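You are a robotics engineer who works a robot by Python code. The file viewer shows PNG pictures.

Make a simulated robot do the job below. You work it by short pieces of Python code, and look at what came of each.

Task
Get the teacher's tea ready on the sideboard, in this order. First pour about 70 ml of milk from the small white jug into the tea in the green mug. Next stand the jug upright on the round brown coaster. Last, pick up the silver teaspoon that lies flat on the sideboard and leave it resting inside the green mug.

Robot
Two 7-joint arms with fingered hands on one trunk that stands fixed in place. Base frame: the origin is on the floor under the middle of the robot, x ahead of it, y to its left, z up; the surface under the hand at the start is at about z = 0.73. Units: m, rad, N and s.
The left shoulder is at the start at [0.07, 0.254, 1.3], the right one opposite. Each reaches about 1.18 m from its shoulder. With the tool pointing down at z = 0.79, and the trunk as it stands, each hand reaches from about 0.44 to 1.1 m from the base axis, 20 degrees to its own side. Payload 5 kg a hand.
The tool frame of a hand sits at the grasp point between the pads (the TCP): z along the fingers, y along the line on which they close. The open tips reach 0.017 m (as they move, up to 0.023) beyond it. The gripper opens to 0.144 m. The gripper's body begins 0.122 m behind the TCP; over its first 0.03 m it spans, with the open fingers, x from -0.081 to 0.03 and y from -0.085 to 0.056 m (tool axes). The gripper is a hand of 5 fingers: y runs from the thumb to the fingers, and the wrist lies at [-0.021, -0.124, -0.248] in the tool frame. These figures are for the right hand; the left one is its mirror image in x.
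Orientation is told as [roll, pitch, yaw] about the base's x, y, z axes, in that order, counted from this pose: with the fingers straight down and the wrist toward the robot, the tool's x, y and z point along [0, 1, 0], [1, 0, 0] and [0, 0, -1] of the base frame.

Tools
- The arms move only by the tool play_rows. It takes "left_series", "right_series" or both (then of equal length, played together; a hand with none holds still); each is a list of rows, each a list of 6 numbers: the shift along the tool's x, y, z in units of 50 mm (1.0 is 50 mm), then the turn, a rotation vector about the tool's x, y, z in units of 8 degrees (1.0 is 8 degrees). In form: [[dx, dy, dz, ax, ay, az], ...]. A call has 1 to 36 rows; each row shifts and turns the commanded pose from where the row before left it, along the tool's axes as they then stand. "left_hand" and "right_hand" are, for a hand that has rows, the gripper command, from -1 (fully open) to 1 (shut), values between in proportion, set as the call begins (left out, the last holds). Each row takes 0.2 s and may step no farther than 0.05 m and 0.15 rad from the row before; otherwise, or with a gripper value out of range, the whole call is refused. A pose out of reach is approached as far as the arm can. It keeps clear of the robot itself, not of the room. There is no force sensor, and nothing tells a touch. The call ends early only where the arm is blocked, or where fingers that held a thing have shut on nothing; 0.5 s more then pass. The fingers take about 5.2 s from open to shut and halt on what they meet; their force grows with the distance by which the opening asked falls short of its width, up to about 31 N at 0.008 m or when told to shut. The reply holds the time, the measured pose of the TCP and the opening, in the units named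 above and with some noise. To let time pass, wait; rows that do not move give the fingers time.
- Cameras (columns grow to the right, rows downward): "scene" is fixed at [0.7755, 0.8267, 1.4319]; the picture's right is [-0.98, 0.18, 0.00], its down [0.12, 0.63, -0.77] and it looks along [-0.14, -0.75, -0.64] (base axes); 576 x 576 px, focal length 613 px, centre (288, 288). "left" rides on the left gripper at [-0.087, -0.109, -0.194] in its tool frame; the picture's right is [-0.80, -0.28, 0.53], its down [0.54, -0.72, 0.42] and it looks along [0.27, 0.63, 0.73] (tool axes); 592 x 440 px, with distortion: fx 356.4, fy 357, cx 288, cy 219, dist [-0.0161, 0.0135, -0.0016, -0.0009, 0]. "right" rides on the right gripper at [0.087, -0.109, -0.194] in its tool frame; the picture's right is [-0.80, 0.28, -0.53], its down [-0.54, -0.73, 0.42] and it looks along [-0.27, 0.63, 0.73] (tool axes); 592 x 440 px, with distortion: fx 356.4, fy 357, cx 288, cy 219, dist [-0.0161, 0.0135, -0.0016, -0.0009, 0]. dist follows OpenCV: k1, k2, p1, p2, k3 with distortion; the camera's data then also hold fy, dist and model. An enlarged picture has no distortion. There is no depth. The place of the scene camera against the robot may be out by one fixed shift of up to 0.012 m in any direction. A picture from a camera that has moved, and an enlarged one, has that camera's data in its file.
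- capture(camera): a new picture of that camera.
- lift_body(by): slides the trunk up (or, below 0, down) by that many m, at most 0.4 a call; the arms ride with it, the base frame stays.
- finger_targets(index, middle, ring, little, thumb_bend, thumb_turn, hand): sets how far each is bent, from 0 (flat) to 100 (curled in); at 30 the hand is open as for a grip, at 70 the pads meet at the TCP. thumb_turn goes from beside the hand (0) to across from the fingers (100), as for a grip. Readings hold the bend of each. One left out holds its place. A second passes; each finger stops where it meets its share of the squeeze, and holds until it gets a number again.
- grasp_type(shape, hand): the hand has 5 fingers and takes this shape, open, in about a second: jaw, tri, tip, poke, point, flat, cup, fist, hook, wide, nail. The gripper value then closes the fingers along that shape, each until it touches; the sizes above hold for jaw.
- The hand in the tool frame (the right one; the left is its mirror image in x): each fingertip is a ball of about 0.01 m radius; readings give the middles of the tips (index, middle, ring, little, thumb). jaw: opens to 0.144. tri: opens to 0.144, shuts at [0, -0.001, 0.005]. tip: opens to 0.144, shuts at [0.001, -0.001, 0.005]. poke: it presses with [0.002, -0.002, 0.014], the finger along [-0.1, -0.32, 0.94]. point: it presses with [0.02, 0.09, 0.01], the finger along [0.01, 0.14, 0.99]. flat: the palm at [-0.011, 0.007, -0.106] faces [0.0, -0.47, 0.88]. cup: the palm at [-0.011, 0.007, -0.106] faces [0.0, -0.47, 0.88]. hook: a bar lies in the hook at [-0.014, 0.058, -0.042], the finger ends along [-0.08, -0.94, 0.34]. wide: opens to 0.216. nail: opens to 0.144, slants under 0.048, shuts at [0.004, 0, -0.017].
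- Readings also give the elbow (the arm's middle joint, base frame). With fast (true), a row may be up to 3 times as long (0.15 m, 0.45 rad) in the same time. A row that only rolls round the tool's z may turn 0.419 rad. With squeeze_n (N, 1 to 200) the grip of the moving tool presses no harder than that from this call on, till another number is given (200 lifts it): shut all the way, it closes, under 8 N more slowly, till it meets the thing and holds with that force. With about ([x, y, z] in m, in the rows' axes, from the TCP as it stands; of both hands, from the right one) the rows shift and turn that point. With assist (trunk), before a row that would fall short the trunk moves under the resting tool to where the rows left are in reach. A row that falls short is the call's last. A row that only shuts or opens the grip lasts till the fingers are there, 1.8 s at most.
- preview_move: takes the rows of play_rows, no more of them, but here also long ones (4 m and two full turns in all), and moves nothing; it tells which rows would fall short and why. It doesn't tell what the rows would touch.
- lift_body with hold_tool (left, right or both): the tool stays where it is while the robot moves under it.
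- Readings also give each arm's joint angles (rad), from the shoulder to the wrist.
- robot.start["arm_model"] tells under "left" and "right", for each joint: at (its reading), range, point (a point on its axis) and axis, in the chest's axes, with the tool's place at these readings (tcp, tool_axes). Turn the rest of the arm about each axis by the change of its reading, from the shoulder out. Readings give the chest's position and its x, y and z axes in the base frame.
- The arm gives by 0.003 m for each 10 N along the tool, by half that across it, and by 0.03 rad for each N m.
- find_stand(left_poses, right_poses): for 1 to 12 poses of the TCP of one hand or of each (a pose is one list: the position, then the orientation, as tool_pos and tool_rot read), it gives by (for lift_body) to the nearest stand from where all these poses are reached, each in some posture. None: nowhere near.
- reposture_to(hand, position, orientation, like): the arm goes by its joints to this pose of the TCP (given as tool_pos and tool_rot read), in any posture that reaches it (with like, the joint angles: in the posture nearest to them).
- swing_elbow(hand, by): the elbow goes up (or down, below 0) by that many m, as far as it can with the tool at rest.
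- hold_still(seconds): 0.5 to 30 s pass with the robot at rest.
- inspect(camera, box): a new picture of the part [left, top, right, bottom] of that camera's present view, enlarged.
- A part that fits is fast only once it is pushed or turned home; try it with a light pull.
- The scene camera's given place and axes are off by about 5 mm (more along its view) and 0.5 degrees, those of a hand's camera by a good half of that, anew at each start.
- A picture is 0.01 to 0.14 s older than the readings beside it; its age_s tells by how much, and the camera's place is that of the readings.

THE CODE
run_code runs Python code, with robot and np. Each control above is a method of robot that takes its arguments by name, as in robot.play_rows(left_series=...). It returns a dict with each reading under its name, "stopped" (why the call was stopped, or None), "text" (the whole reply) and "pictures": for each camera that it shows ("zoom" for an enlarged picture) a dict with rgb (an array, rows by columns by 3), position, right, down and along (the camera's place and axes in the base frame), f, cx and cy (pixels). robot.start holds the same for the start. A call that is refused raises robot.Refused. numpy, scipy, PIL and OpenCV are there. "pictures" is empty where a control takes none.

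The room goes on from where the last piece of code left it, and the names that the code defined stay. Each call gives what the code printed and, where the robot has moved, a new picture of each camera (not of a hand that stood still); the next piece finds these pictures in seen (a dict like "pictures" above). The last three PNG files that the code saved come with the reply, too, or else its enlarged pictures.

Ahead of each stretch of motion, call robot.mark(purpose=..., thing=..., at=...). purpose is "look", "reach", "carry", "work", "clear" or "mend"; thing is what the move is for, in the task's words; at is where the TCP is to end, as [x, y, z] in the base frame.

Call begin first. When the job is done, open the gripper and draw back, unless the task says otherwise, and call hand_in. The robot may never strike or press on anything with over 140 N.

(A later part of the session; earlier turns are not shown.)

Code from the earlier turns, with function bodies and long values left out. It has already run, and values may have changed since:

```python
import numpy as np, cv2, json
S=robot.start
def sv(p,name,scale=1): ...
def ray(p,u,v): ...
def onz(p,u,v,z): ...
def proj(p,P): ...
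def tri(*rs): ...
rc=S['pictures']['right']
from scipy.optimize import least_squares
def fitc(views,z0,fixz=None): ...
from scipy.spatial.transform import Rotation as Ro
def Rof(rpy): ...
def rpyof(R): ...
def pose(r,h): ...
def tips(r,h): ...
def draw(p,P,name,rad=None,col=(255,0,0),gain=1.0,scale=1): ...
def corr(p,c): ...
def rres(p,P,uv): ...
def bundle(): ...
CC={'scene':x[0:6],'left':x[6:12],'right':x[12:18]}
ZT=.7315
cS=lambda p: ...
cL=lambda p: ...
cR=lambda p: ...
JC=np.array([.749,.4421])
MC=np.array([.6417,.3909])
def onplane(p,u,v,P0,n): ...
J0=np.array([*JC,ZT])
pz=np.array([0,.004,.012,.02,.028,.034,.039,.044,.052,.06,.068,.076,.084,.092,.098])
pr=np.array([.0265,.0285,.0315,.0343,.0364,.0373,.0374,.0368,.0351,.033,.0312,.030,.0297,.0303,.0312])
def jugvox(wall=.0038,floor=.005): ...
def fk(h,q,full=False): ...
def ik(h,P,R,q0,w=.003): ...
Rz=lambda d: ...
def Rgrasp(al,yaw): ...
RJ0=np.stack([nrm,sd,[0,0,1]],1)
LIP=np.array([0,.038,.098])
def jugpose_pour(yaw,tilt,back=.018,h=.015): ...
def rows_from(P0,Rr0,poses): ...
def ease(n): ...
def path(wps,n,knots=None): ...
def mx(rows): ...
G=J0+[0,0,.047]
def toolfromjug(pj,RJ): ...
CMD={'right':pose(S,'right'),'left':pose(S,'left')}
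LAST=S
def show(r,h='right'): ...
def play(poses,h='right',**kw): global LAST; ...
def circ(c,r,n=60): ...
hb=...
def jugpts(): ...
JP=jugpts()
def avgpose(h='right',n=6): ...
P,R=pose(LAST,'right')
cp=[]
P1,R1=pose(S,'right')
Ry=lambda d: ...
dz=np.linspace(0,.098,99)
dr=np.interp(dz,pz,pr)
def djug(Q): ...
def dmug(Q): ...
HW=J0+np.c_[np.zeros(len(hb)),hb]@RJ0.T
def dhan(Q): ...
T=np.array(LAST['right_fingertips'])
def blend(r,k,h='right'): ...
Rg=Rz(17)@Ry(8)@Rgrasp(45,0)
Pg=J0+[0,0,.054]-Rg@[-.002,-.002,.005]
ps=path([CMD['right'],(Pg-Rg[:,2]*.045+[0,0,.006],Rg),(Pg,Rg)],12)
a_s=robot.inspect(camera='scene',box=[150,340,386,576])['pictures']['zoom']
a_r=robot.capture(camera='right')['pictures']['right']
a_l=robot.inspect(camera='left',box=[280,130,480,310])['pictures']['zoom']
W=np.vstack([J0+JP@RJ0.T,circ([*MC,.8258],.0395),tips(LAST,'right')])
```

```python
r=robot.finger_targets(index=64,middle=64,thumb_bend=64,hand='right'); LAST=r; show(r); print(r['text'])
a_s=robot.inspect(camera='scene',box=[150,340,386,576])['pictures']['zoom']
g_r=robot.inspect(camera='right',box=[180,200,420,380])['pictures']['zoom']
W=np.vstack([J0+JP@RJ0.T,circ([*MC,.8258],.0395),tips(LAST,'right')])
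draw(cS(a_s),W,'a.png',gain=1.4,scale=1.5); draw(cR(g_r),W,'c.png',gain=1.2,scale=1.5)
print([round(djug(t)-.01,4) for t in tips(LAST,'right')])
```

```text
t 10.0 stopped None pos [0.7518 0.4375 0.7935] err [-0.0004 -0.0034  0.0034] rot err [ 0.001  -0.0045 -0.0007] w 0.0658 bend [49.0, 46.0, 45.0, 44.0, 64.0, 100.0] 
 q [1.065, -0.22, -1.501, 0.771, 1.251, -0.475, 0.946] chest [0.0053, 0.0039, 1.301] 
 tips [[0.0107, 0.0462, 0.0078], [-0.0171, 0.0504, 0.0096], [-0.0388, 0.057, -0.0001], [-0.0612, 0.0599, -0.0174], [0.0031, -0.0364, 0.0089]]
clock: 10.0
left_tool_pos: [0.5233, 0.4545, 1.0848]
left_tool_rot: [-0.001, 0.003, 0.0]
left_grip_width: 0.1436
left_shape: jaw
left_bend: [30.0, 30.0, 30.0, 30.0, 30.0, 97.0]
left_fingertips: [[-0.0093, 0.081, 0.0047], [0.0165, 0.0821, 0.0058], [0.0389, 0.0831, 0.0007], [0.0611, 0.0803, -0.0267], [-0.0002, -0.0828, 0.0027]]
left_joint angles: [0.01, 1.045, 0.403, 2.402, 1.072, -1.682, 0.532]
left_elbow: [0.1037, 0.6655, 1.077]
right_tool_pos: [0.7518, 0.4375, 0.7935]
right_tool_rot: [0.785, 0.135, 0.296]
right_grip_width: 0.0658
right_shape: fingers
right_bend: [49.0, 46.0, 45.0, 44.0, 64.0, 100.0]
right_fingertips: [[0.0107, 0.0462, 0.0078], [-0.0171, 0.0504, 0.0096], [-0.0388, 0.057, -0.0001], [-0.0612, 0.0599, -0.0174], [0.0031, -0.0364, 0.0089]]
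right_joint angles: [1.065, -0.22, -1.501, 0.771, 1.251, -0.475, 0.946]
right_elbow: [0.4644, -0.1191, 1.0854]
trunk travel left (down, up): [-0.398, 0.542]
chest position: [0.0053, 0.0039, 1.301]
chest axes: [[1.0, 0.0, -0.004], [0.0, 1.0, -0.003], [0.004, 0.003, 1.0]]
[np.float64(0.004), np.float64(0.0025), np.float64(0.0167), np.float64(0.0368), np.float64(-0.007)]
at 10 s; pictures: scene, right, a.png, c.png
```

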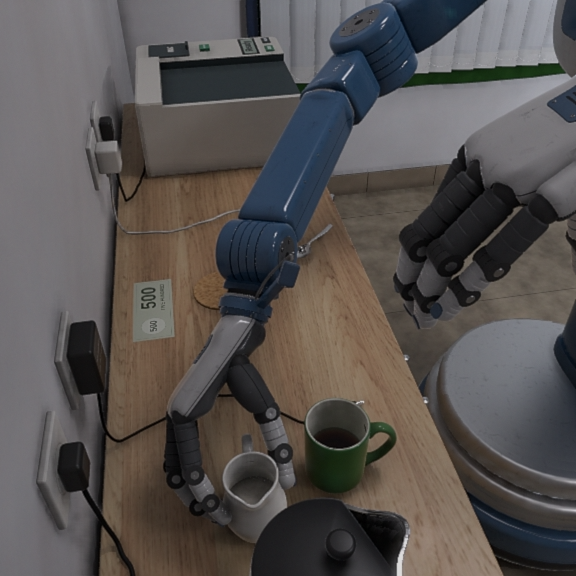

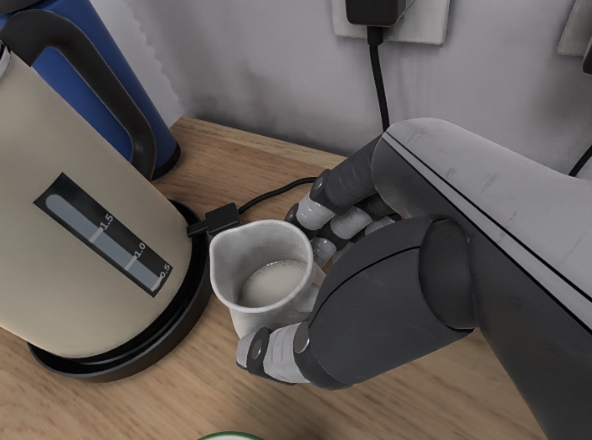

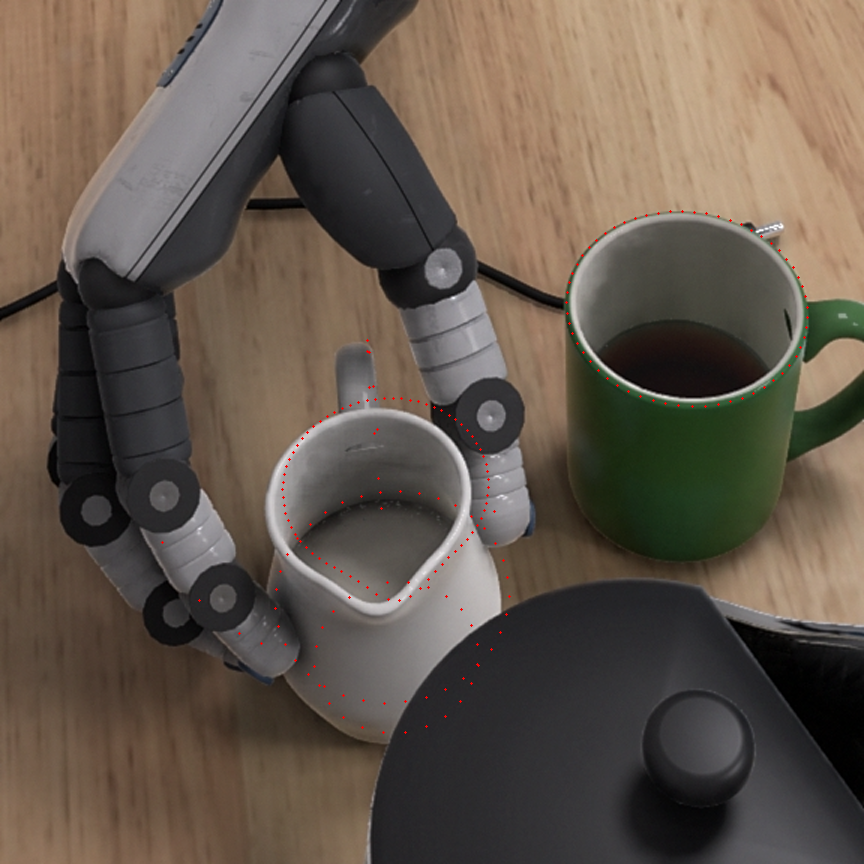

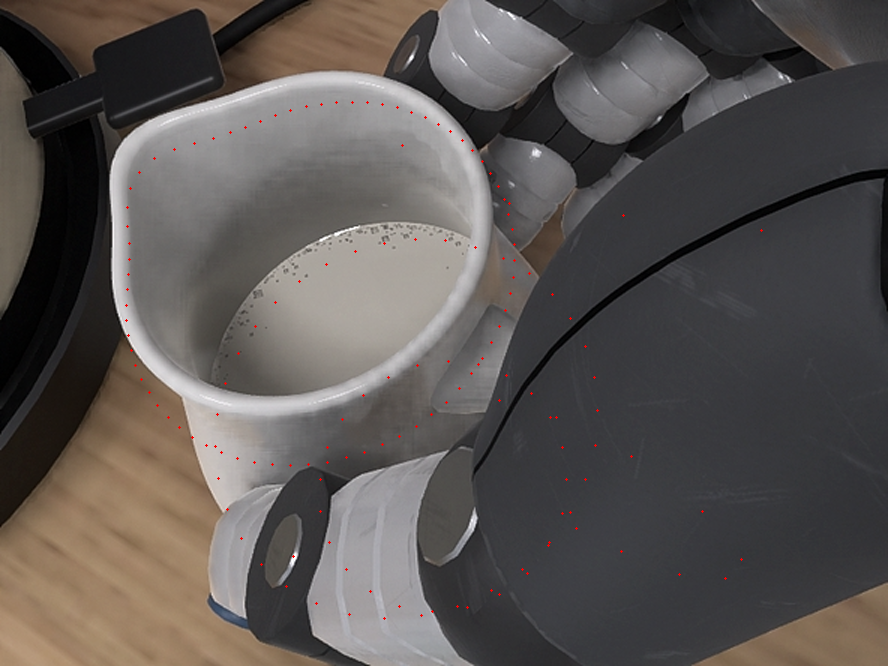

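```python
r=robot.finger_targets(index=66,middle=66,thumb_bend=76,hand='right'); LAST=r; show(r)
a_s=robot.inspect(camera='scene',box=[180,410,330,560])['pictures']['zoom']
g_r=robot.inspect(camera='right',box=[180,200,420,380])['pictures']['zoom']
a_l=robot.inspect(camera='left',box=[300,170,420,260])['pictures']['zoom']
W=np.vstack([tips(LAST,'right')])
draw(cS(a_s),W,'a.png',gain=1.4,scale=1.5); draw(cR(g_r),W,'b.png',gain=1.2,scale=1.5); draw(cL(a_l),W,'c.png',gain=1.2,scale=1.5)
```

```text
t 10.8 stopped None pos [0.7511 0.4384 0.793 ] err [-0.0011 -0.0025  0.0029] rot err [ 0.0001 -0.0017  0.0013] w 0.0659 bend [49.0, 46.0, 45.0, 44.0, 66.0, 100.0] 
 q [1.065, -0.22, -1.497, 0.768, 1.257, -0.476, 0.939] chest [0.0056, 0.0042, 1.301] 
 tips [[0.0107, 0.0462, 0.0078], [-0.0158, 0.0515, 0.0087], [-0.0388, 0.057, -0.0001], [-0.0612, 0.0599, -0.0174], [0.0022, -0.0348, 0.0084]]
at 11 s; pictures: scene, a.png, b.png, c.png
```

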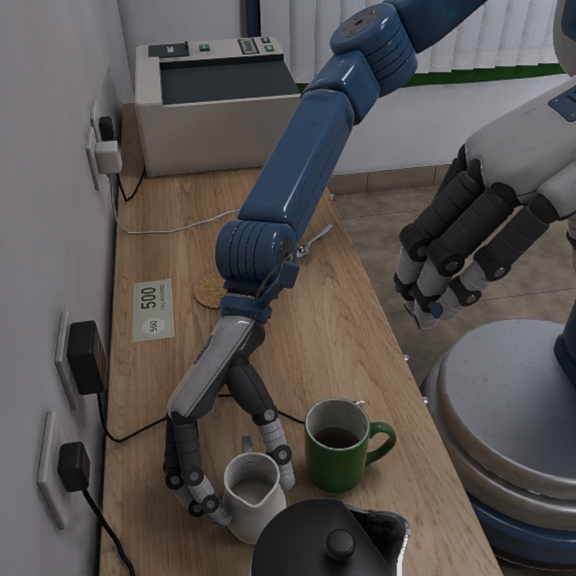

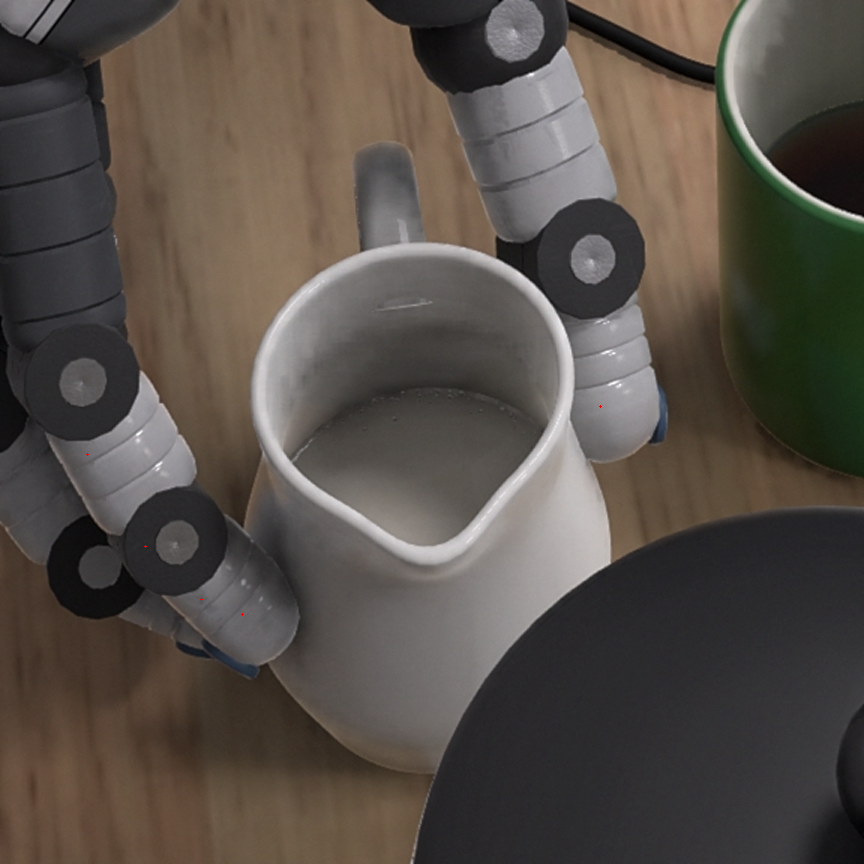

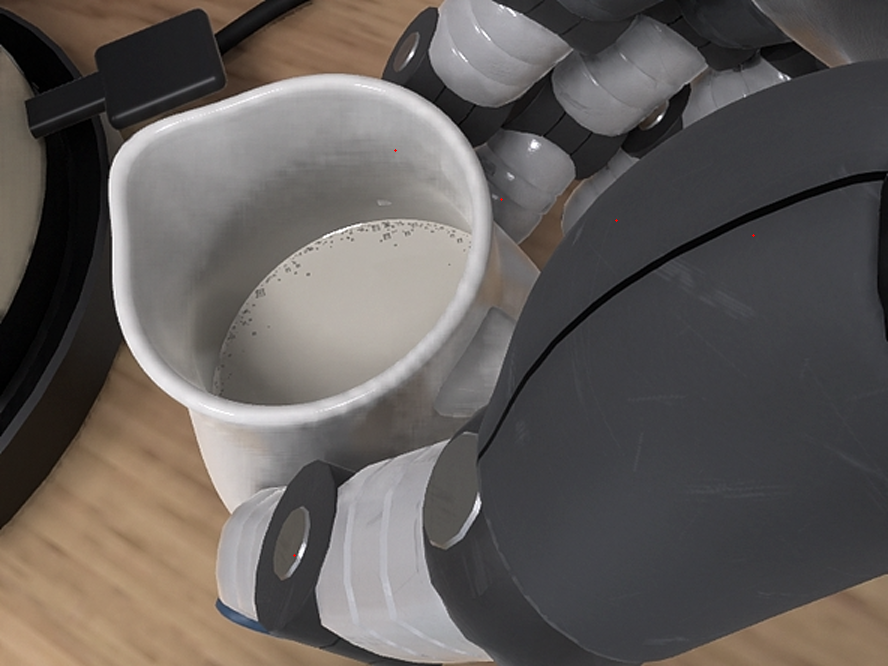

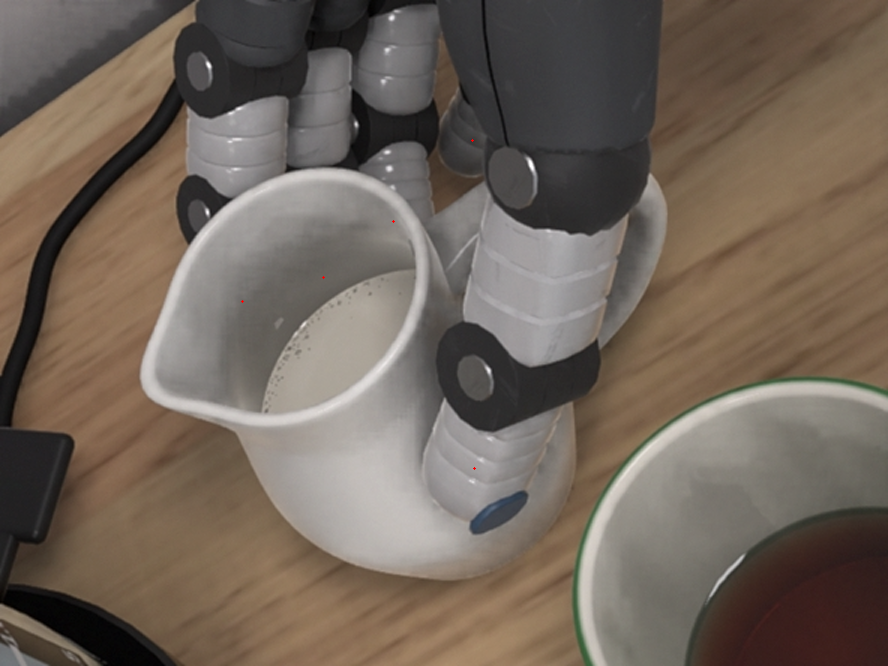

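```python
blend(LAST,.8)
GR=dict(cmd=CMD['right'],g_r=g_r,a_s=a_s,a_l=a_l)
robot.mark(purpose='carry',thing='small white jug',at=[.70,.35,.87])
P,R=CMD['right']
r=play(path([(P,R),(P+[0,-.004,.035],R)],6))
b_s=robot.inspect(camera='scene',box=[180,390,330,540])['pictures']['zoom']
b_r=robot.inspect(camera='right',box=[180,200,420,380])['pictures']['zoom']
b_l=robot.inspect(camera='left',box=[290,160,410,250])['pictures']['zoom']
W=np.vstack([tips(LAST,'right')])
draw(cS(b_s),W,'a.png',gain=1.4,scale=1.5); draw(cR(b_r),W,'b.png',gain=1.2,scale=1.5); draw(cL(b_l),W,'c.png',gain=1.2,scale=1.5)
```

```text
t 12.5 stopped None pos [0.7519 0.4346 0.8261] err [ 0.0006 -0.0003 -0.0013] rot err [-0.0015  0.0013 -0.0006] w 0.0635 bend [49.0, 46.0, 45.0, 44.0, 67.0, 100.0] 
 q [1.112, -0.178, -1.511, 0.871, 1.204, -0.515, 1.056] chest [0.0075, 0.0043, 1.3002] 
 tips [[0.0107, 0.0462, 0.0078], [-0.0162, 0.0502, 0.0097], [-0.0388, 0.057, -0.0001], [-0.0612, 0.0599, -0.0174], [0.0001, -0.0333, 0.0088]]
at 13 s; pictures: scene, right, a.png, b.png, c.png
```

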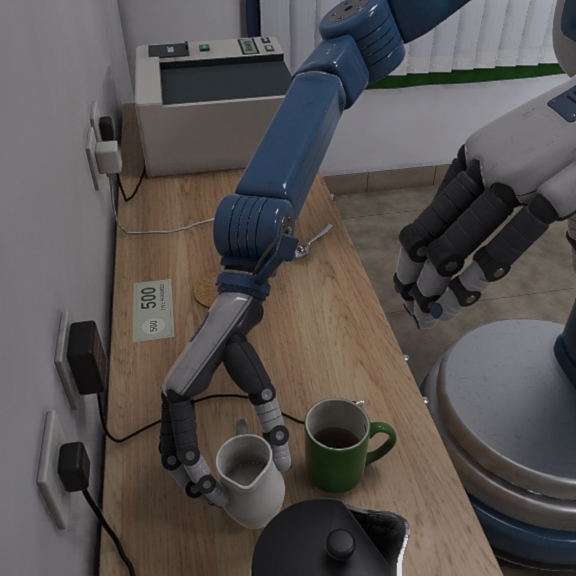

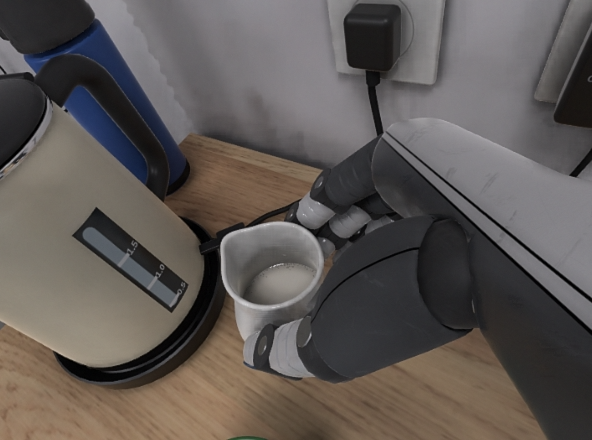

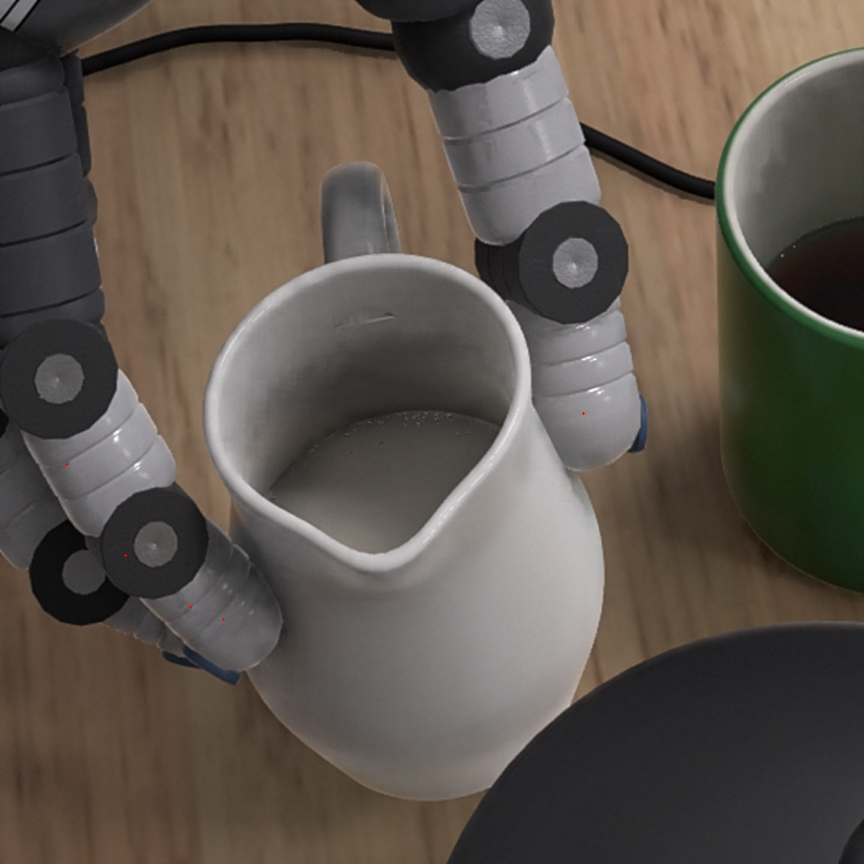

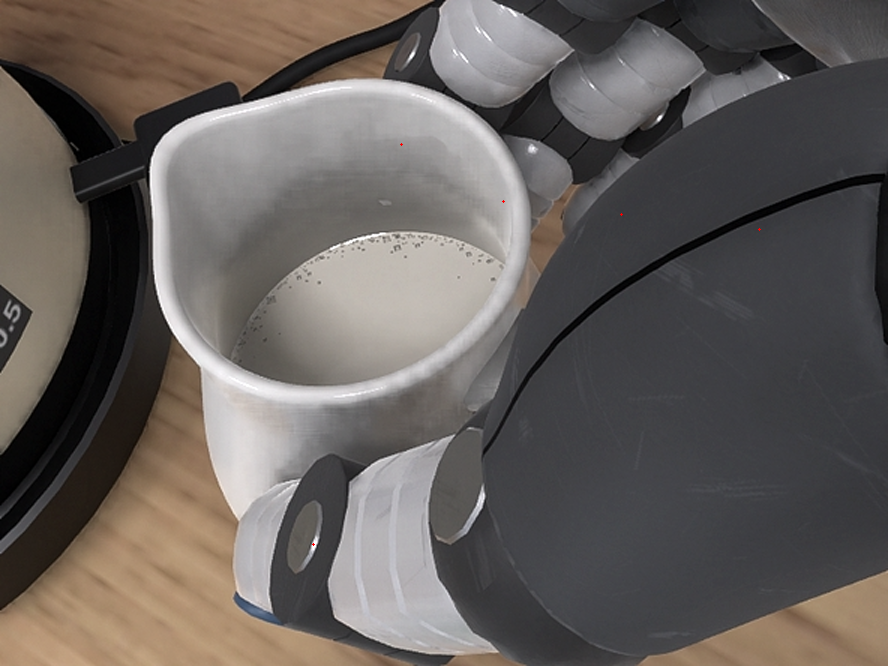

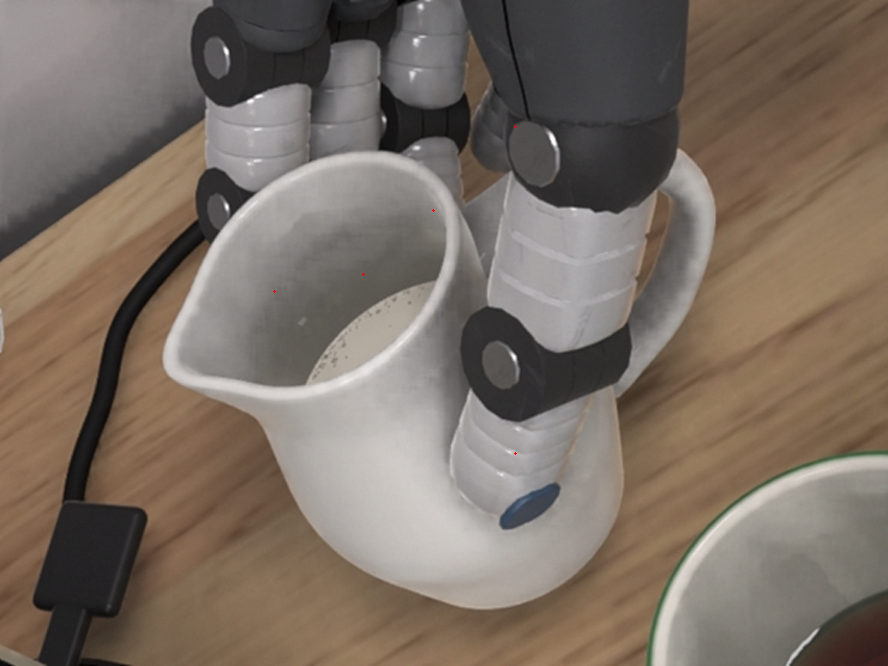

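```python
aa=np.linspace(-np.pi,np.pi,720,endpoint=False); rr=.0295+.0077*np.exp(-(aa/.32)**2)
RIM=np.stack([rr*np.sin(aa),rr*np.cos(aa),0*aa+.098],1)
def fitjug(rims,sils,p0,RJi):
    RR=[ray(p,u/s,v/s) for p,s,pts in rims for u,v in pts]; SS=[ray(p,u/s,v/s) for p,s,pts in sils for u,v in pts]
    def res(x):
        RJ=RJi@Ro.from_rotvec(x[3:]).as_matrix(); pj=p0+x[:3]; out=[]
        for o,d in RR:
            o=RJ.T@(o-pj); d=RJ.T@d; E=RIM-o; E=E-np.outer(E@d,d); i=np.argmin((E**2).sum(1))
            t=E[(i+1)%720]-E[i-1]; n=np.cross(t,d); out.append(E[i]@n/np.linalg.norm(n))
        for o,d in SS:
            o=RJ.T@(o-pj); d=RJ.T@d; t0=(np.array([0,0,.05])-o)@d
            Q=o+np.outer(t0+np.linspace(-.08,.08,641),d); rho=np.hypot(Q[:,0],Q[:,1])
            sdf=np.maximum(np.maximum(rho-np.interp(Q[:,2],pz,pr),-Q[:,2]),Q[:,2]-.098); out.append(sdf.min())
        return np.array(out)
    s=least_squares(res,np.zeros(6),x_scale=[.001]*3+[.02]*3,diff_step=None,loss='soft_l1',f_scale=.001)
    return p0+s.x[:3],RJi@Ro.from_rotvec(s.x[3:]).as_matrix(),np.sqrt(np.mean(s.fun**2))
rims=[(cS(b_s),1.5,[(383,259),(300,276),(240,330),(211,400),(225,465),(275,513),(330,545),(378,563),(420,538),(460,492),(505,440),(524,380),(505,315),(450,272)]),
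(cL(b_l),1.5,[(375,157),(310,173),(250,215),(205,275),(172,350),(178,376),(230,386),(300,394),(360,376),(420,320),(452,250),(445,195),(415,165)]),
(cR(b_r),1.5,[(365,84),(290,97),(230,114),(175,132),(157,165),(158,230),(163,295),(195,350),(260,385),(330,392),(420,368),(490,312),(520,240),(505,160),(450,104)])]
sils=[(cS(b_s),1.5,[(535,405),(560,450),(585,495),(600,540),(604,590),(597,640),(578,690),(490,787),(430,800),(370,787),(320,755),(280,720),(255,685)]),
(cL(b_l),1.5,[(262,425),(280,470),(305,520),(345,560),(400,586),(450,603),(490,608),(540,595),(585,560),(612,520),(623,470),(618,410)]),
(cR(b_r),1.5,[(202,375),(204,420),(208,465),(222,500)])]
for n in (2,3):
    pj,RJ,e=fitjug(rims[:n],sils[:n],J0+[0,0,.033],RJ0); print(pj,Ro.from_matrix(RJ).as_rotvec(degrees=True),e,'lip',pj+RJ@LIP)
    tj=(tips(LAST,'right')-pj)@RJ; print(tj,[round(np.min(np.hypot(np.hypot(*t[:2])-dr,t[2]-dz))-.01,4) for t in tj])
W=pj+JP@RJ.T
draw(cS(b_s),W,'a.png',gain=1.4,scale=1); draw(cR(b_r),W,'b.png',gain=1.2,scale=1); draw(cL(b_l),W,'c.png',gain=1.2,scale=1)
b_r2=robot.inspect(camera='right',box=[180,200,420,380])['pictures']['zoom']
print(np.abs(cv2.blur(b_r2['rgb'].astype(float),(5,5))-cv2.blur(b_r['rgb'].astype(float),(5,5))).max())
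```

```text
[0.7492 0.4455 0.7609] [ 1.9392  6.2601 -1.229 ] 0.0009369185599599092 lip [0.7607 0.48   0.8595]
[[ 0.0357  0.0181  0.0645]
 [ 0.0445  0.001   0.0452]
 [ 0.0579 -0.0194  0.0374]
 [ 0.0692 -0.0454  0.0356]
 [-0.0379 -0.0134  0.0605]] [np.float64(-0.0021), np.float64(-0.0022), np.float64(0.0137), np.float64(0.0355), np.float64(-0.0029)]
[0.749  0.4458 0.7606] [ 2.1246  5.9159 -0.7593] 0.000941159680532249 lip [0.7597 0.4801 0.8594]
[[ 0.0363  0.0177  0.0645]
 [ 0.0449  0.0004  0.0452]
 [ 0.058  -0.0201  0.0374]
 [ 0.0692 -0.0462  0.0356]
 [-0.0376 -0.0132  0.061 ]] [np.float64(-0.0018), np.float64(-0.0018), np.float64(0.014), np.float64(0.0358), np.float64(-0.0031)]
14.039999999999992
at 13 s; pictures: a.png, b.png, c.png
```

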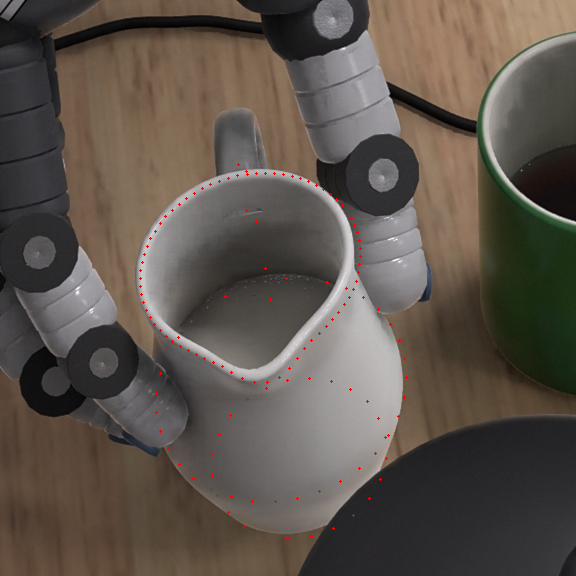

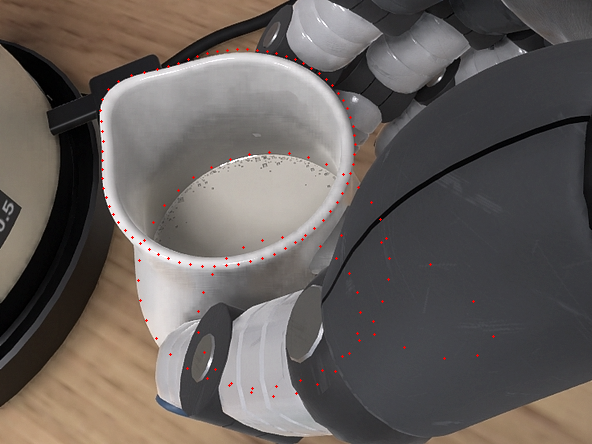

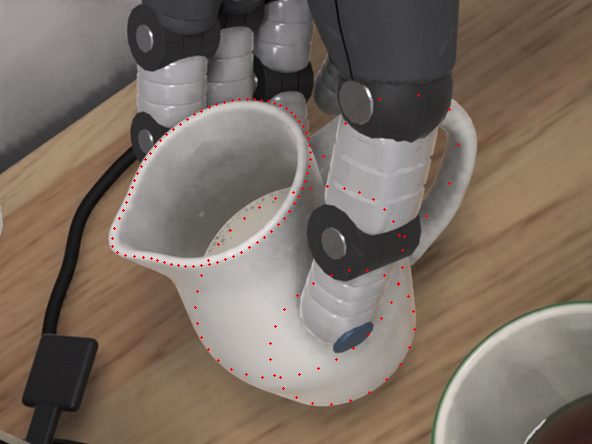

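```python
def fitjug(views,p0,RJi):
    # views: (pic, scale, rimpts, silpts, sigma of the view's own shift)
    V=[(p,[ray(p,u/s,v/s) for u,v in a],[ray(p,u/s,v/s) for u,v in b],sg) for p,s,a,b,sg in views]
    def res(x):
        RJ=RJi@Ro.from_rotvec(x[3:6]).as_matrix(); out=[]
        for k,(p,RR,SS,sg) in enumerate(V):
            sh=x[6+3*k:9+3*k]; pj=p0+x[:3]+sh; out+=list(sh/sg*.0005)
            for o,d in RR:
                o=RJ.T@(o-pj); d=RJ.T@d; E=RIM-o; E=E-np.outer(E@d,d); i=np.argmin((E**2).sum(1))
                t=E[(i+1)%720]-E[i-1]; n=np.cross(t,d); out.append(E[i]@n/np.linalg.norm(n))
            for o,d in SS:
                o=RJ.T@(o-pj); d=RJ.T@d; t0=(np.array([0,0,.05])-o)@d
                Q=o+np.outer(t0+np.linspace(-.08,.08,641),d); rho=np.hypot(Q[:,0],Q[:,1])
                out.append(np.maximum(np.maximum(rho-np.interp(Q[:,2],pz,pr),-Q[:,2]),Q[:,2]-.098).min())
        return np.array(out)
    n=6+3*len(V); st=np.array([.0002]*3+[.004]*3+[.0002]*(n-6))
    jac=lambda x:np.stack([(res(x+e)-res(x-e))/(2*e.sum()) for e in np.diag(st)],1)
    s=least_squares(res,np.zeros(n),jac=jac,x_scale=st*5,gtol=1e-14)
    return p0+s.x[:3],RJi@Ro.from_rotvec(s.x[3:6]).as_matrix(),np.sqrt(np.mean(s.fun**2)),s.x[6:].reshape(-1,3)
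views=[(a[0],1.5,a[2],b[2],sg) for a,b,sg in zip(rims,sils,(.0005,.002,.002))]
pj,RJ,e,sh=fitjug(views,J0+[0,0,.033],RJ0); print(pj,Ro.from_matrix(RJ).as_rotvec(degrees=True),e,sh)
W=pj+JP@RJ.T
draw(cS(b_s),W+sh[0],'a.png',gain=1.4,scale=1); draw(cR(b_r),W+sh[2],'b.png',gain=1.2,scale=1); draw(cL(b_l),W+sh[1],'c.png',gain=1.2,scale=1)
P,R=CMD['right']; REL=(RJ.T@(P-pj),RJ.T@R); JNOW=(pj,RJ)
def toolfromjug(pj,RJ): return pj+RJ@REL[0],RJ@REL[1]
SURF=np.vstack([circ([0,0,z],np.interp(z,pz,pr),48) for z in np.linspace(0,.098,34)]+[JP[:72],[[0,np.interp(z,pz,pr)+.0077*((z-.075)/.023)**2,z] for z in np.linspace(.075,.098,8)]])
def mugclear(pj,RJ):
    Q=pj+SURF@RJ.T; rho=np.hypot(*(Q[:,:2]-MC).T)
    return np.min(np.hypot(np.maximum(0,np.abs(rho-.0377)-.002),np.maximum(0,Q[:,2]-.8258)))
for t in (30,40,45,50,55,60,65,70): print(t,[round(mugclear(*jugpose_pour(60,t,.016,h)),4) for h in (.01,.015,.02,.025,.03,.04,.05)])
for yp in (45,60,70,80,90):
    for t in (45,70):
        P,R=toolfromjug(*jugpose_pour(yp,t)); q,e1,e2=ik('right',P,R,np.array(LAST['right_joint angles']))
        print(yp,t,P,'cam',P+R@[.087,-.109,-.194],'wrist',P+R@[-.021,-.124,-.248],q,round(e1,4))
```

```text
[0.7499 0.4451 0.7623] [ 1.7695  6.0838 -1.9184] 0.00033082194617788926 [[ 0.0002 -0.      0.0001]
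 [-0.0017  0.0009 -0.0016]
 [-0.0023 -0.0006 -0.0006]]
30 [np.float64(0.0), np.float64(0.0), np.float64(0.0), np.float64(0.0), np.float64(0.0), np.float64(0.0023), np.float64(0.0055)]
40 [np.float64(0.0), np.float64(0.0), np.float64(0.0015), np.float64(0.0036), np.float64(0.0058), np.float64(0.0101), np.float64(0.015)]
45 [np.float64(0.0), np.float64(0.001), np.float64(0.0039), np.float64(0.0064), np.float64(0.0091), np.float64(0.0141), np.float64(0.0198)]
50 [np.float64(0.0004), np.float64(0.0034), np.float64(0.0063), np.float64(0.0094), np.float64(0.0124), np.float64(0.0182), np.float64(0.0244)]
55 [np.float64(0.0024), np.float64(0.0056), np.float64(0.009), np.float64(0.0123), np.float64(0.0157), np.float64(0.0222), np.float64(0.029)]
60 [np.float64(0.0041), np.float64(0.0079), np.float64(0.0116), np.float64(0.0153), np.float64(0.019), np.float64(0.0261), np.float64(0.0335)]
65 [np.float64(0.0062), np.float64(0.0103), np.float64(0.0143), np.float64(0.0183), np.float64(0.0222), np.float64(0.0299), np.float64(0.0378)]
70 [np.float64(0.0084), np.float64(0.0128), np.float64(0.017), np.float64(0.0212), np.float64(0.0254), np.float64(0.0336), np.float64(0.042)]
45 45 [0.6903 0.3349 0.8501] cam [0.5798 0.3408 1.0618] wrist [0.6682 0.2831 1.1224] [ 1.3726 -0.2354 -1.7187  1.0062  1.2991 -1.0273  0.3188] 0.0
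45 70 [0.6837 0.3415 0.8728] cam [0.5154 0.4052 1.0299] wrist [0.5789 0.3725 1.1285] [ 1.291  -0.3814 -1.6342  1.0052  0.7872 -1.3806  0.3959] 0.0006
60 45 [0.7031 0.3494 0.8501] cam [0.5949 0.3265 1.0618] wrist [0.6952 0.2937 1.1224] [ 1.3234 -0.2938 -1.6273  0.8496  1.3774 -1.0413 -0.1025] 0.0
60 70 [0.6951 0.3541 0.8728] cam [0.516  0.372  1.0299] wrist [0.5858 0.3568 1.1285] [ 1.4724 -0.3805 -1.8835  1.0365  1.0829 -1.1041  0.276 ] 0.0
70 45 [0.7094 0.3607 0.8501] cam [0.6068 0.3193 1.0618] wrist [0.7113 0.3044 1.1224] [ 1.2933 -0.3556 -1.554   0.7146  1.4178 -1.076  -0.3905] 0.0001
70 70 [0.7007 0.3639 0.8728] cam [0.5212 0.3505 1.0299] wrist [0.5926 0.3476 1.1285] [ 1.4987 -0.3686 -1.917   1.0493  1.1491 -0.9911  0.118 ] 0.0
80 45 [0.7136 0.3729 0.8501] cam [0.6197 0.3143 1.0618] wrist [0.7252 0.3178 1.1224] [ 1.3003 -0.3814 -1.5653  0.6566  1.5153 -1.0638 -0.6206] 0.0046
80 70 [0.7045 0.3745 0.8728] cam [0.5301 0.3301 1.0299] wrist [0.6008 0.3398 1.1285] [ 1.488  -0.3496 -1.8993  1.0515  1.1873 -0.9167 -0.0806] 0.0
90 45 [0.7156 0.3857 0.8501] cam [0.6334 0.3117 1.0618] wrist [0.7366 0.3334 1.1224] [ 1.3    -0.3814 -1.5673  0.6564  1.5751 -1.0542 -0.8133] 0.0116
90 70 [0.7063 0.3857 0.8728] cam [0.5423 0.3117 1.0299] wrist [0.6103 0.3334 1.1285] [ 1.4653 -0.3327 -1.8653  1.0429  1.2391 -0.8634 -0.3094] 0.0
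at 13 s; pictures: a.png, b.png, c.png
```

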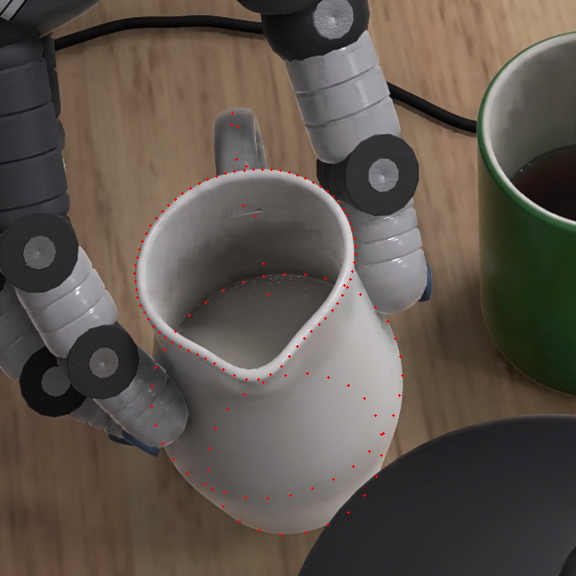

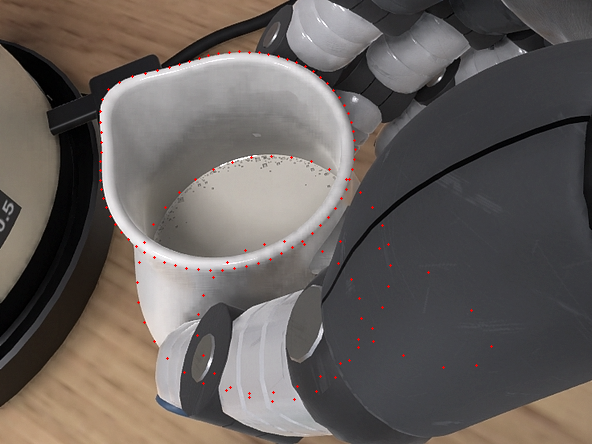

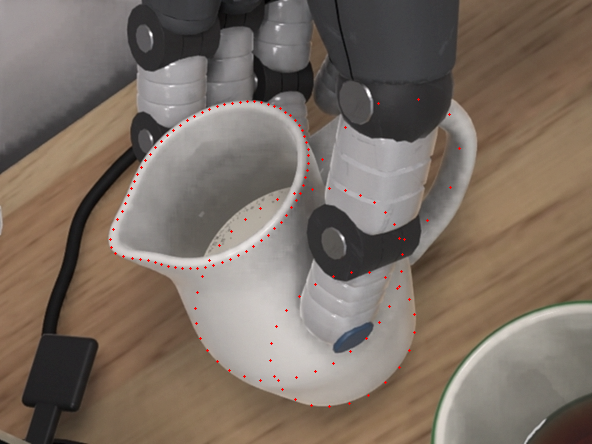

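```python
Rx=lambda d:Ro.from_euler('x',d,degrees=True).as_matrix()
YP=55
endJ=jugpose_pour(YP,44,.018,.038)
midR=Rz(22)@Rx(-14)
mid=(np.array([.745,.392,.872]),midR@REL[1])
ps=path([CMD['right'],mid,toolfromjug(*endJ)],20)
def jugfromtool(P,R):
    RJ=R@REL[1].T; return P-RJ@REL[0],RJ
Tt=np.array(LAST['right_fingertips']); th=np.vstack([Tt,[[.013,-.05,-.022],[.017,-.055,-.072]]])
for P,R in ps:
    pj,RJ=jugfromtool(P,R); Q=pj+SURF@RJ.T
    print(P,round(np.degrees(np.arccos(RJ[2,2])),1),'jug-mug',round(mugclear(pj,RJ),4),'low',round(Q[:,2].min()-ZT,3),'fing',round(min(dmug(P+R@t) for t in th)-.012,4))
Pl,Rl=CMD['left']; psl=path([(Pl,Rl),(Pl+[0,.09,0],Rl)],20)
rowsR=rows_from(*CMD['right'],ps); rowsL=rows_from(Pl,Rl,psl); print(mx(rowsR))
ext=[toolfromjug(*jugpose_pour(YP,t,.016,h)) for t,h in ((52,.025),(60,.018),(66,.015),(72,.014))]
print(robot.preview_move(right_series=rows_from(*CMD['right'],ps+ext),left_series=rowsL+[[0]*6]*4)['text'])
```

```text
[0.7513 0.4341 0.8285] 6.1 jug-mug 0.0467 low 0.029 fing 0.0335
[0.7513 0.432  0.8316] 5.6 jug-mug 0.0456 low 0.032 fing 0.0324
[0.7512 0.4286 0.8364] 4.9 jug-mug 0.0441 low 0.037 fing 0.0313
[0.7509 0.4241 0.8427] 4.5 jug-mug 0.042 low 0.043 fing 0.0309
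[0.7503 0.4188 0.85  ] 4.8 jug-mug 0.0398 low 0.05 fing 0.0319
[0.7495 0.4129 0.8575] 6.2 jug-mug 0.0375 low 0.057 fing 0.0345
[0.7483 0.4064 0.8644] 8.3 jug-mug 0.0356 low 0.063 fing 0.0381
[0.7469 0.3997 0.8696] 10.9 jug-mug 0.0342 low 0.067 fing 0.0418
[0.7452 0.3929 0.872 ] 13.6 jug-mug 0.033 low 0.069 fing 0.0442
[0.7429 0.3861 0.872 ] 17.4 jug-mug 0.0316 low 0.068 fing 0.0452
[0.7392 0.3794 0.872 ] 21.4 jug-mug 0.0297 low 0.067 fing 0.0463
[0.7344 0.373  0.872 ] 25.3 jug-mug 0.0273 low 0.067 fing 0.0475
[0.7288 0.367  0.8721] 29.1 jug-mug 0.0248 low 0.067 fing 0.0487
[0.7228 0.3614 0.8721] 32.6 jug-mug 0.0222 low 0.067 fing 0.0501
[0.7168 0.3565 0.8721] 35.8 jug-mug 0.0198 low 0.068 fing 0.0454
[0.7113 0.3523 0.8721] 38.6 jug-mug 0.0177 low 0.068 fing 0.0383
[0.7064 0.3489 0.8721] 40.8 jug-mug 0.0161 low 0.069 fing 0.0325
[0.7027 0.3463 0.8721] 42.6 jug-mug 0.0151 low 0.069 fing 0.0283
[0.7003 0.3447 0.8721] 43.6 jug-mug 0.0143 low 0.069 fing 0.0257
[0.6994 0.3441 0.8721] 44.0 jug-mug 0.0141 low 0.069 fing 0.0249
(np.float64(0.00965771577478043), np.float64(0.10229884301601203))
every row is in reach
left fingertips at the last pose, as now bent (base frame): [[0.603, 0.535, 1.082], [0.604, 0.56, 1.081], [0.605, 0.583, 1.087], [0.602, 0.605, 1.113], [0.439, 0.544, 1.084]]
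right fingertips at the last pose, as now bent (base frame): [[0.706, 0.387, 0.846], [0.731, 0.382, 0.855], [0.75, 0.386, 0.872], [0.765, 0.389, 0.896], [0.676, 0.321, 0.875]]
at 13 s; pictures: scene
```

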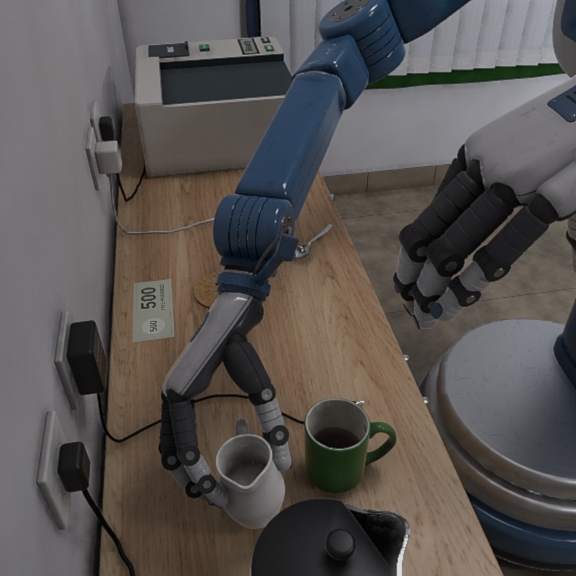

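```python
robot.mark(purpose='carry',thing='small white jug',at=[float(v) for v in ps[-1][0]])
r=robot.play_rows(right_series=rowsR,left_series=rowsL); LAST=r
CMD['right']=ps[-1]; CMD['left']=psl[-1]; show(r); show(r,'left')
def zoomat(cam,P,half,ref=None):
    p=robot.capture(camera=cam)['pictures'][cam]; pc=corr(p,CC[cam]); u,v=proj(pc,P)[0]
    H,Wd=p['rgb'].shape[:2]; hp=half*p['f']/((np.array(P)-pc['position'])@pc['along']); hw=hp*Wd/H
    hp=min(hp,H/2); hw=min(hw,Wd/2)
    u=np.clip(u,hw,Wd-hw); v=np.clip(v,hp,H-hp)
    return corr(robot.inspect(camera=cam,box=[int(u-hw),int(v-hp),int(u+hw),int(v+hp)])['pictures']['zoom'],CC[cam])
def lookpour():
    global c_s,c_l,c_r
    pj,RJ=jugfromtool(*pose(LAST,'right')); W=pj+JP[:72:2]@RJ.T
    print('tilt',np.degrees(np.arccos(RJ[2,2])),'side',np.degrees(np.arcsin(RJ[2,0])),'lip',pj+RJ@LIP-[*MC,.8258])
    c_s=zoomat('scene',[.675,.375,.835],.095); c_l=zoomat('left',[.66,.38,.83],.08)
    c_r=cR(robot.inspect(camera='right',box=[140,200,420,410])['pictures']['zoom'])
    draw(c_s,W,'a.png',gain=1.5,scale=1.5); draw(c_r,W,'b.png',gain=1.2,scale=1.5); draw(c_l,W,'c.png',gain=1.2,scale=1.5)
lookpour()
```

```text
t 17.8 stopped None pos [0.6992 0.3444 0.8697] err [-0.0002  0.0003 -0.0024] rot err [-0.0018 -0.0025  0.0063] w 0.0635 bend [49.0, 46.0, 45.0, 44.0, 67.0, 100.0] 
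 q [1.379, -0.243, -1.656, 0.965, 1.384, -1.044, 0.059] chest [0.0074, 0.0047, 1.3001] 
 tips [[0.0107, 0.0462, 0.0078], [-0.0162, 0.0502, 0.0097], [-0.0388, 0.057, -0.0001], [-0.0612, 0.0599, -0.0174], [0.0001, -0.0333, 0.0088]]
t 17.8 stopped None pos [0.5222 0.5439 1.0864] err [-0.0014 -0.0005  0.0013] rot err [-0.002  0.     0.   ] w 0.1436 bend [30.0, 30.0, 30.0, 30.0, 30.0, 97.0] 
 q [-0.096, 0.99, 0.621, 2.267, 1.119, -1.682, 0.295] chest [0.0074, 0.0047, 1.3001] 
 tips [[-0.0093, 0.081, 0.0047], [0.0165, 0.0821, 0.0058], [0.0389, 0.0831, 0.0007], [0.0611, 0.0803, -0.0267], [-0.0002, -0.0828, 0.0027]]
tilt 44.17397057941054 side -0.00206576380422036 lip [ 0.0143 -0.0104  0.0352]
at 18 s; pictures: scene, right, left, a.png, b.png, c.png
```

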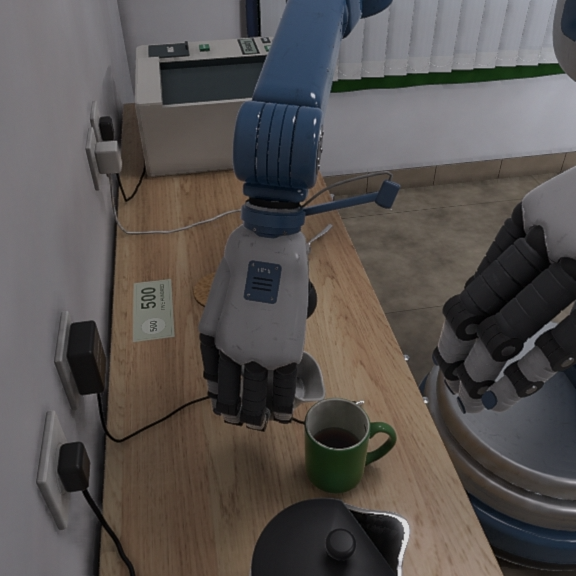

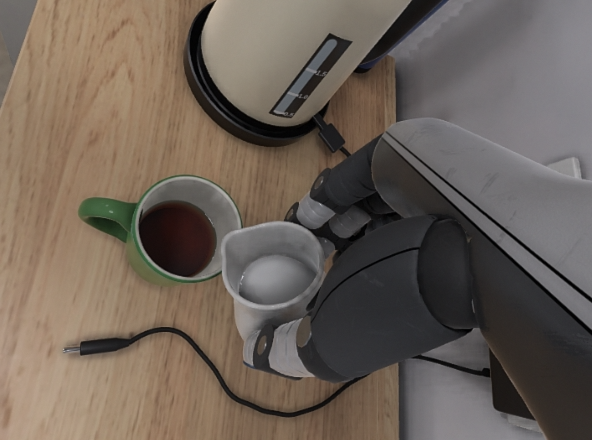

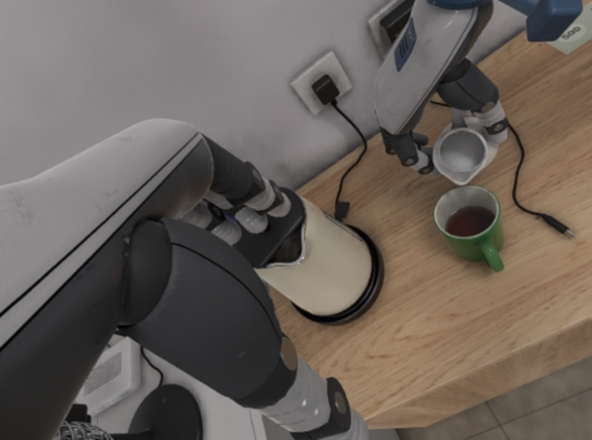

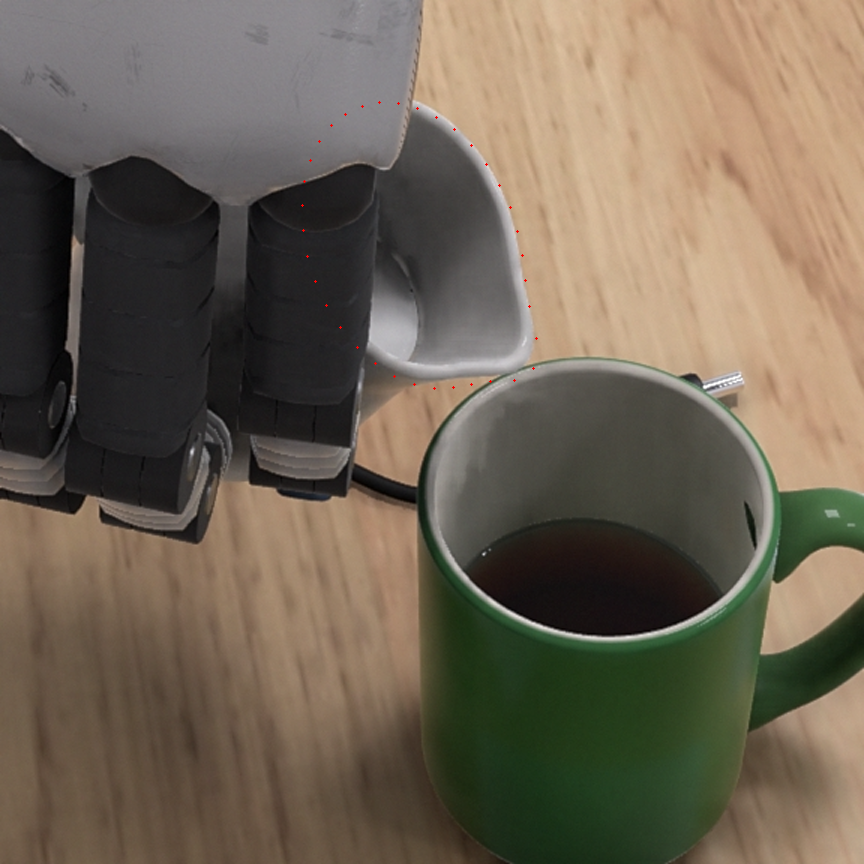

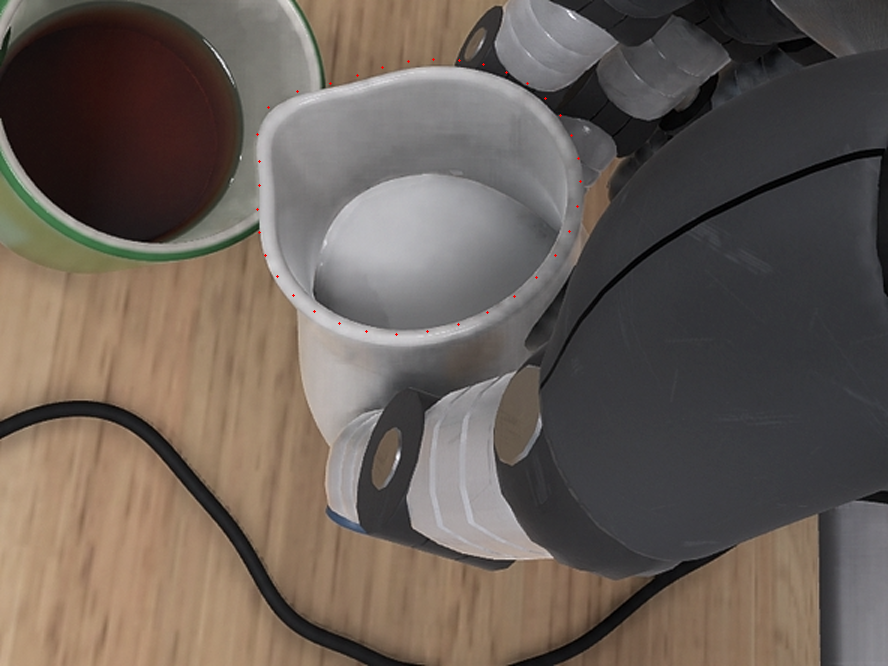

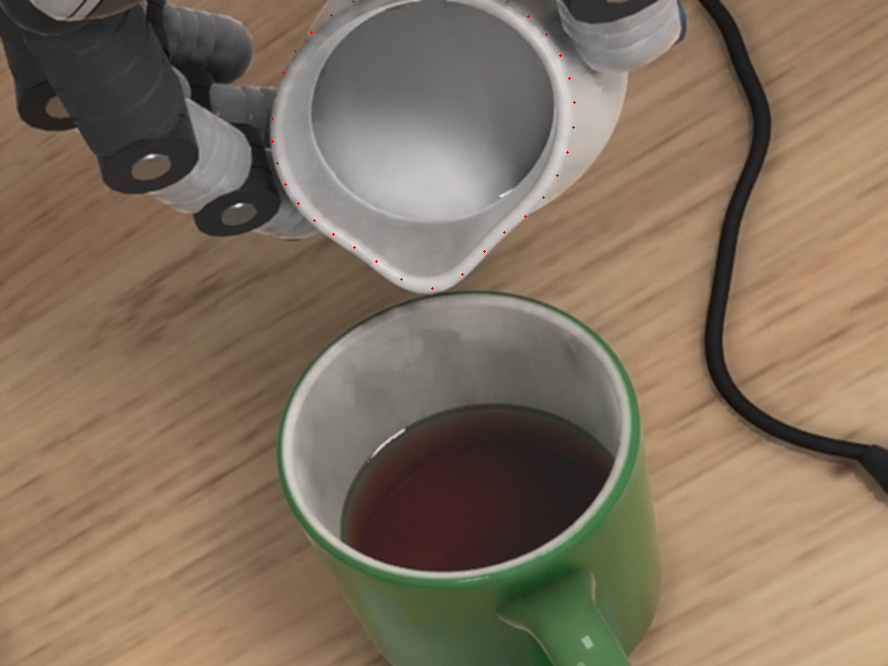

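```python
def hof(t): return float(np.interp(t,[30,44,50,55,60,65,72],[.06,.038,.029,.024,.020,.017,.016]))
def ppose(t): return toolfromjug(*jugpose_pour(YP,t,float(np.interp(t,[44,54],[.018,.015])),hof(t)))
m0=cS(robot.inspect(camera='scene',box=[290,380,386,476])['pictures']['zoom'])
TILT=44
robot.mark(purpose='work',thing='pour milk from the small white jug into the green mug',at=[float(v) for v in ppose(67)[0]])
ts=[44.7,46.2,48,49.7,51.2,52.5,53.6,54.6,55.5,56.4,57.2,58,58.8,59.5,60]
r=play([ppose(t) for t in ts]); TILT=60
lookpour()
```

```text
t 21.8 stopped None pos [0.6937 0.3478 0.8667] err [ 0.0005 -0.0007 -0.0025] rot err [-0.0018 -0.0026  0.0007] w 0.0635 bend [49.0, 46.0, 45.0, 44.0, 67.0, 100.0] 
 q [1.325, -0.298, -1.627, 1.044, 0.99, -1.201, 0.215] chest [0.0071, 0.0039, 1.2996] 
 tips [[0.0107, 0.0462, 0.0078], [-0.0162, 0.0502, 0.0097], [-0.0388, 0.057, -0.0001], [-0.0612, 0.0599, -0.0174], [0.0001, -0.0333, 0.0088]]
tilt 60.18083484518166 side 0.003934047459458864 lip [ 0.0128 -0.0093  0.017 ]
at 24 s; pictures: scene, right, a.png, b.png, c.png
```

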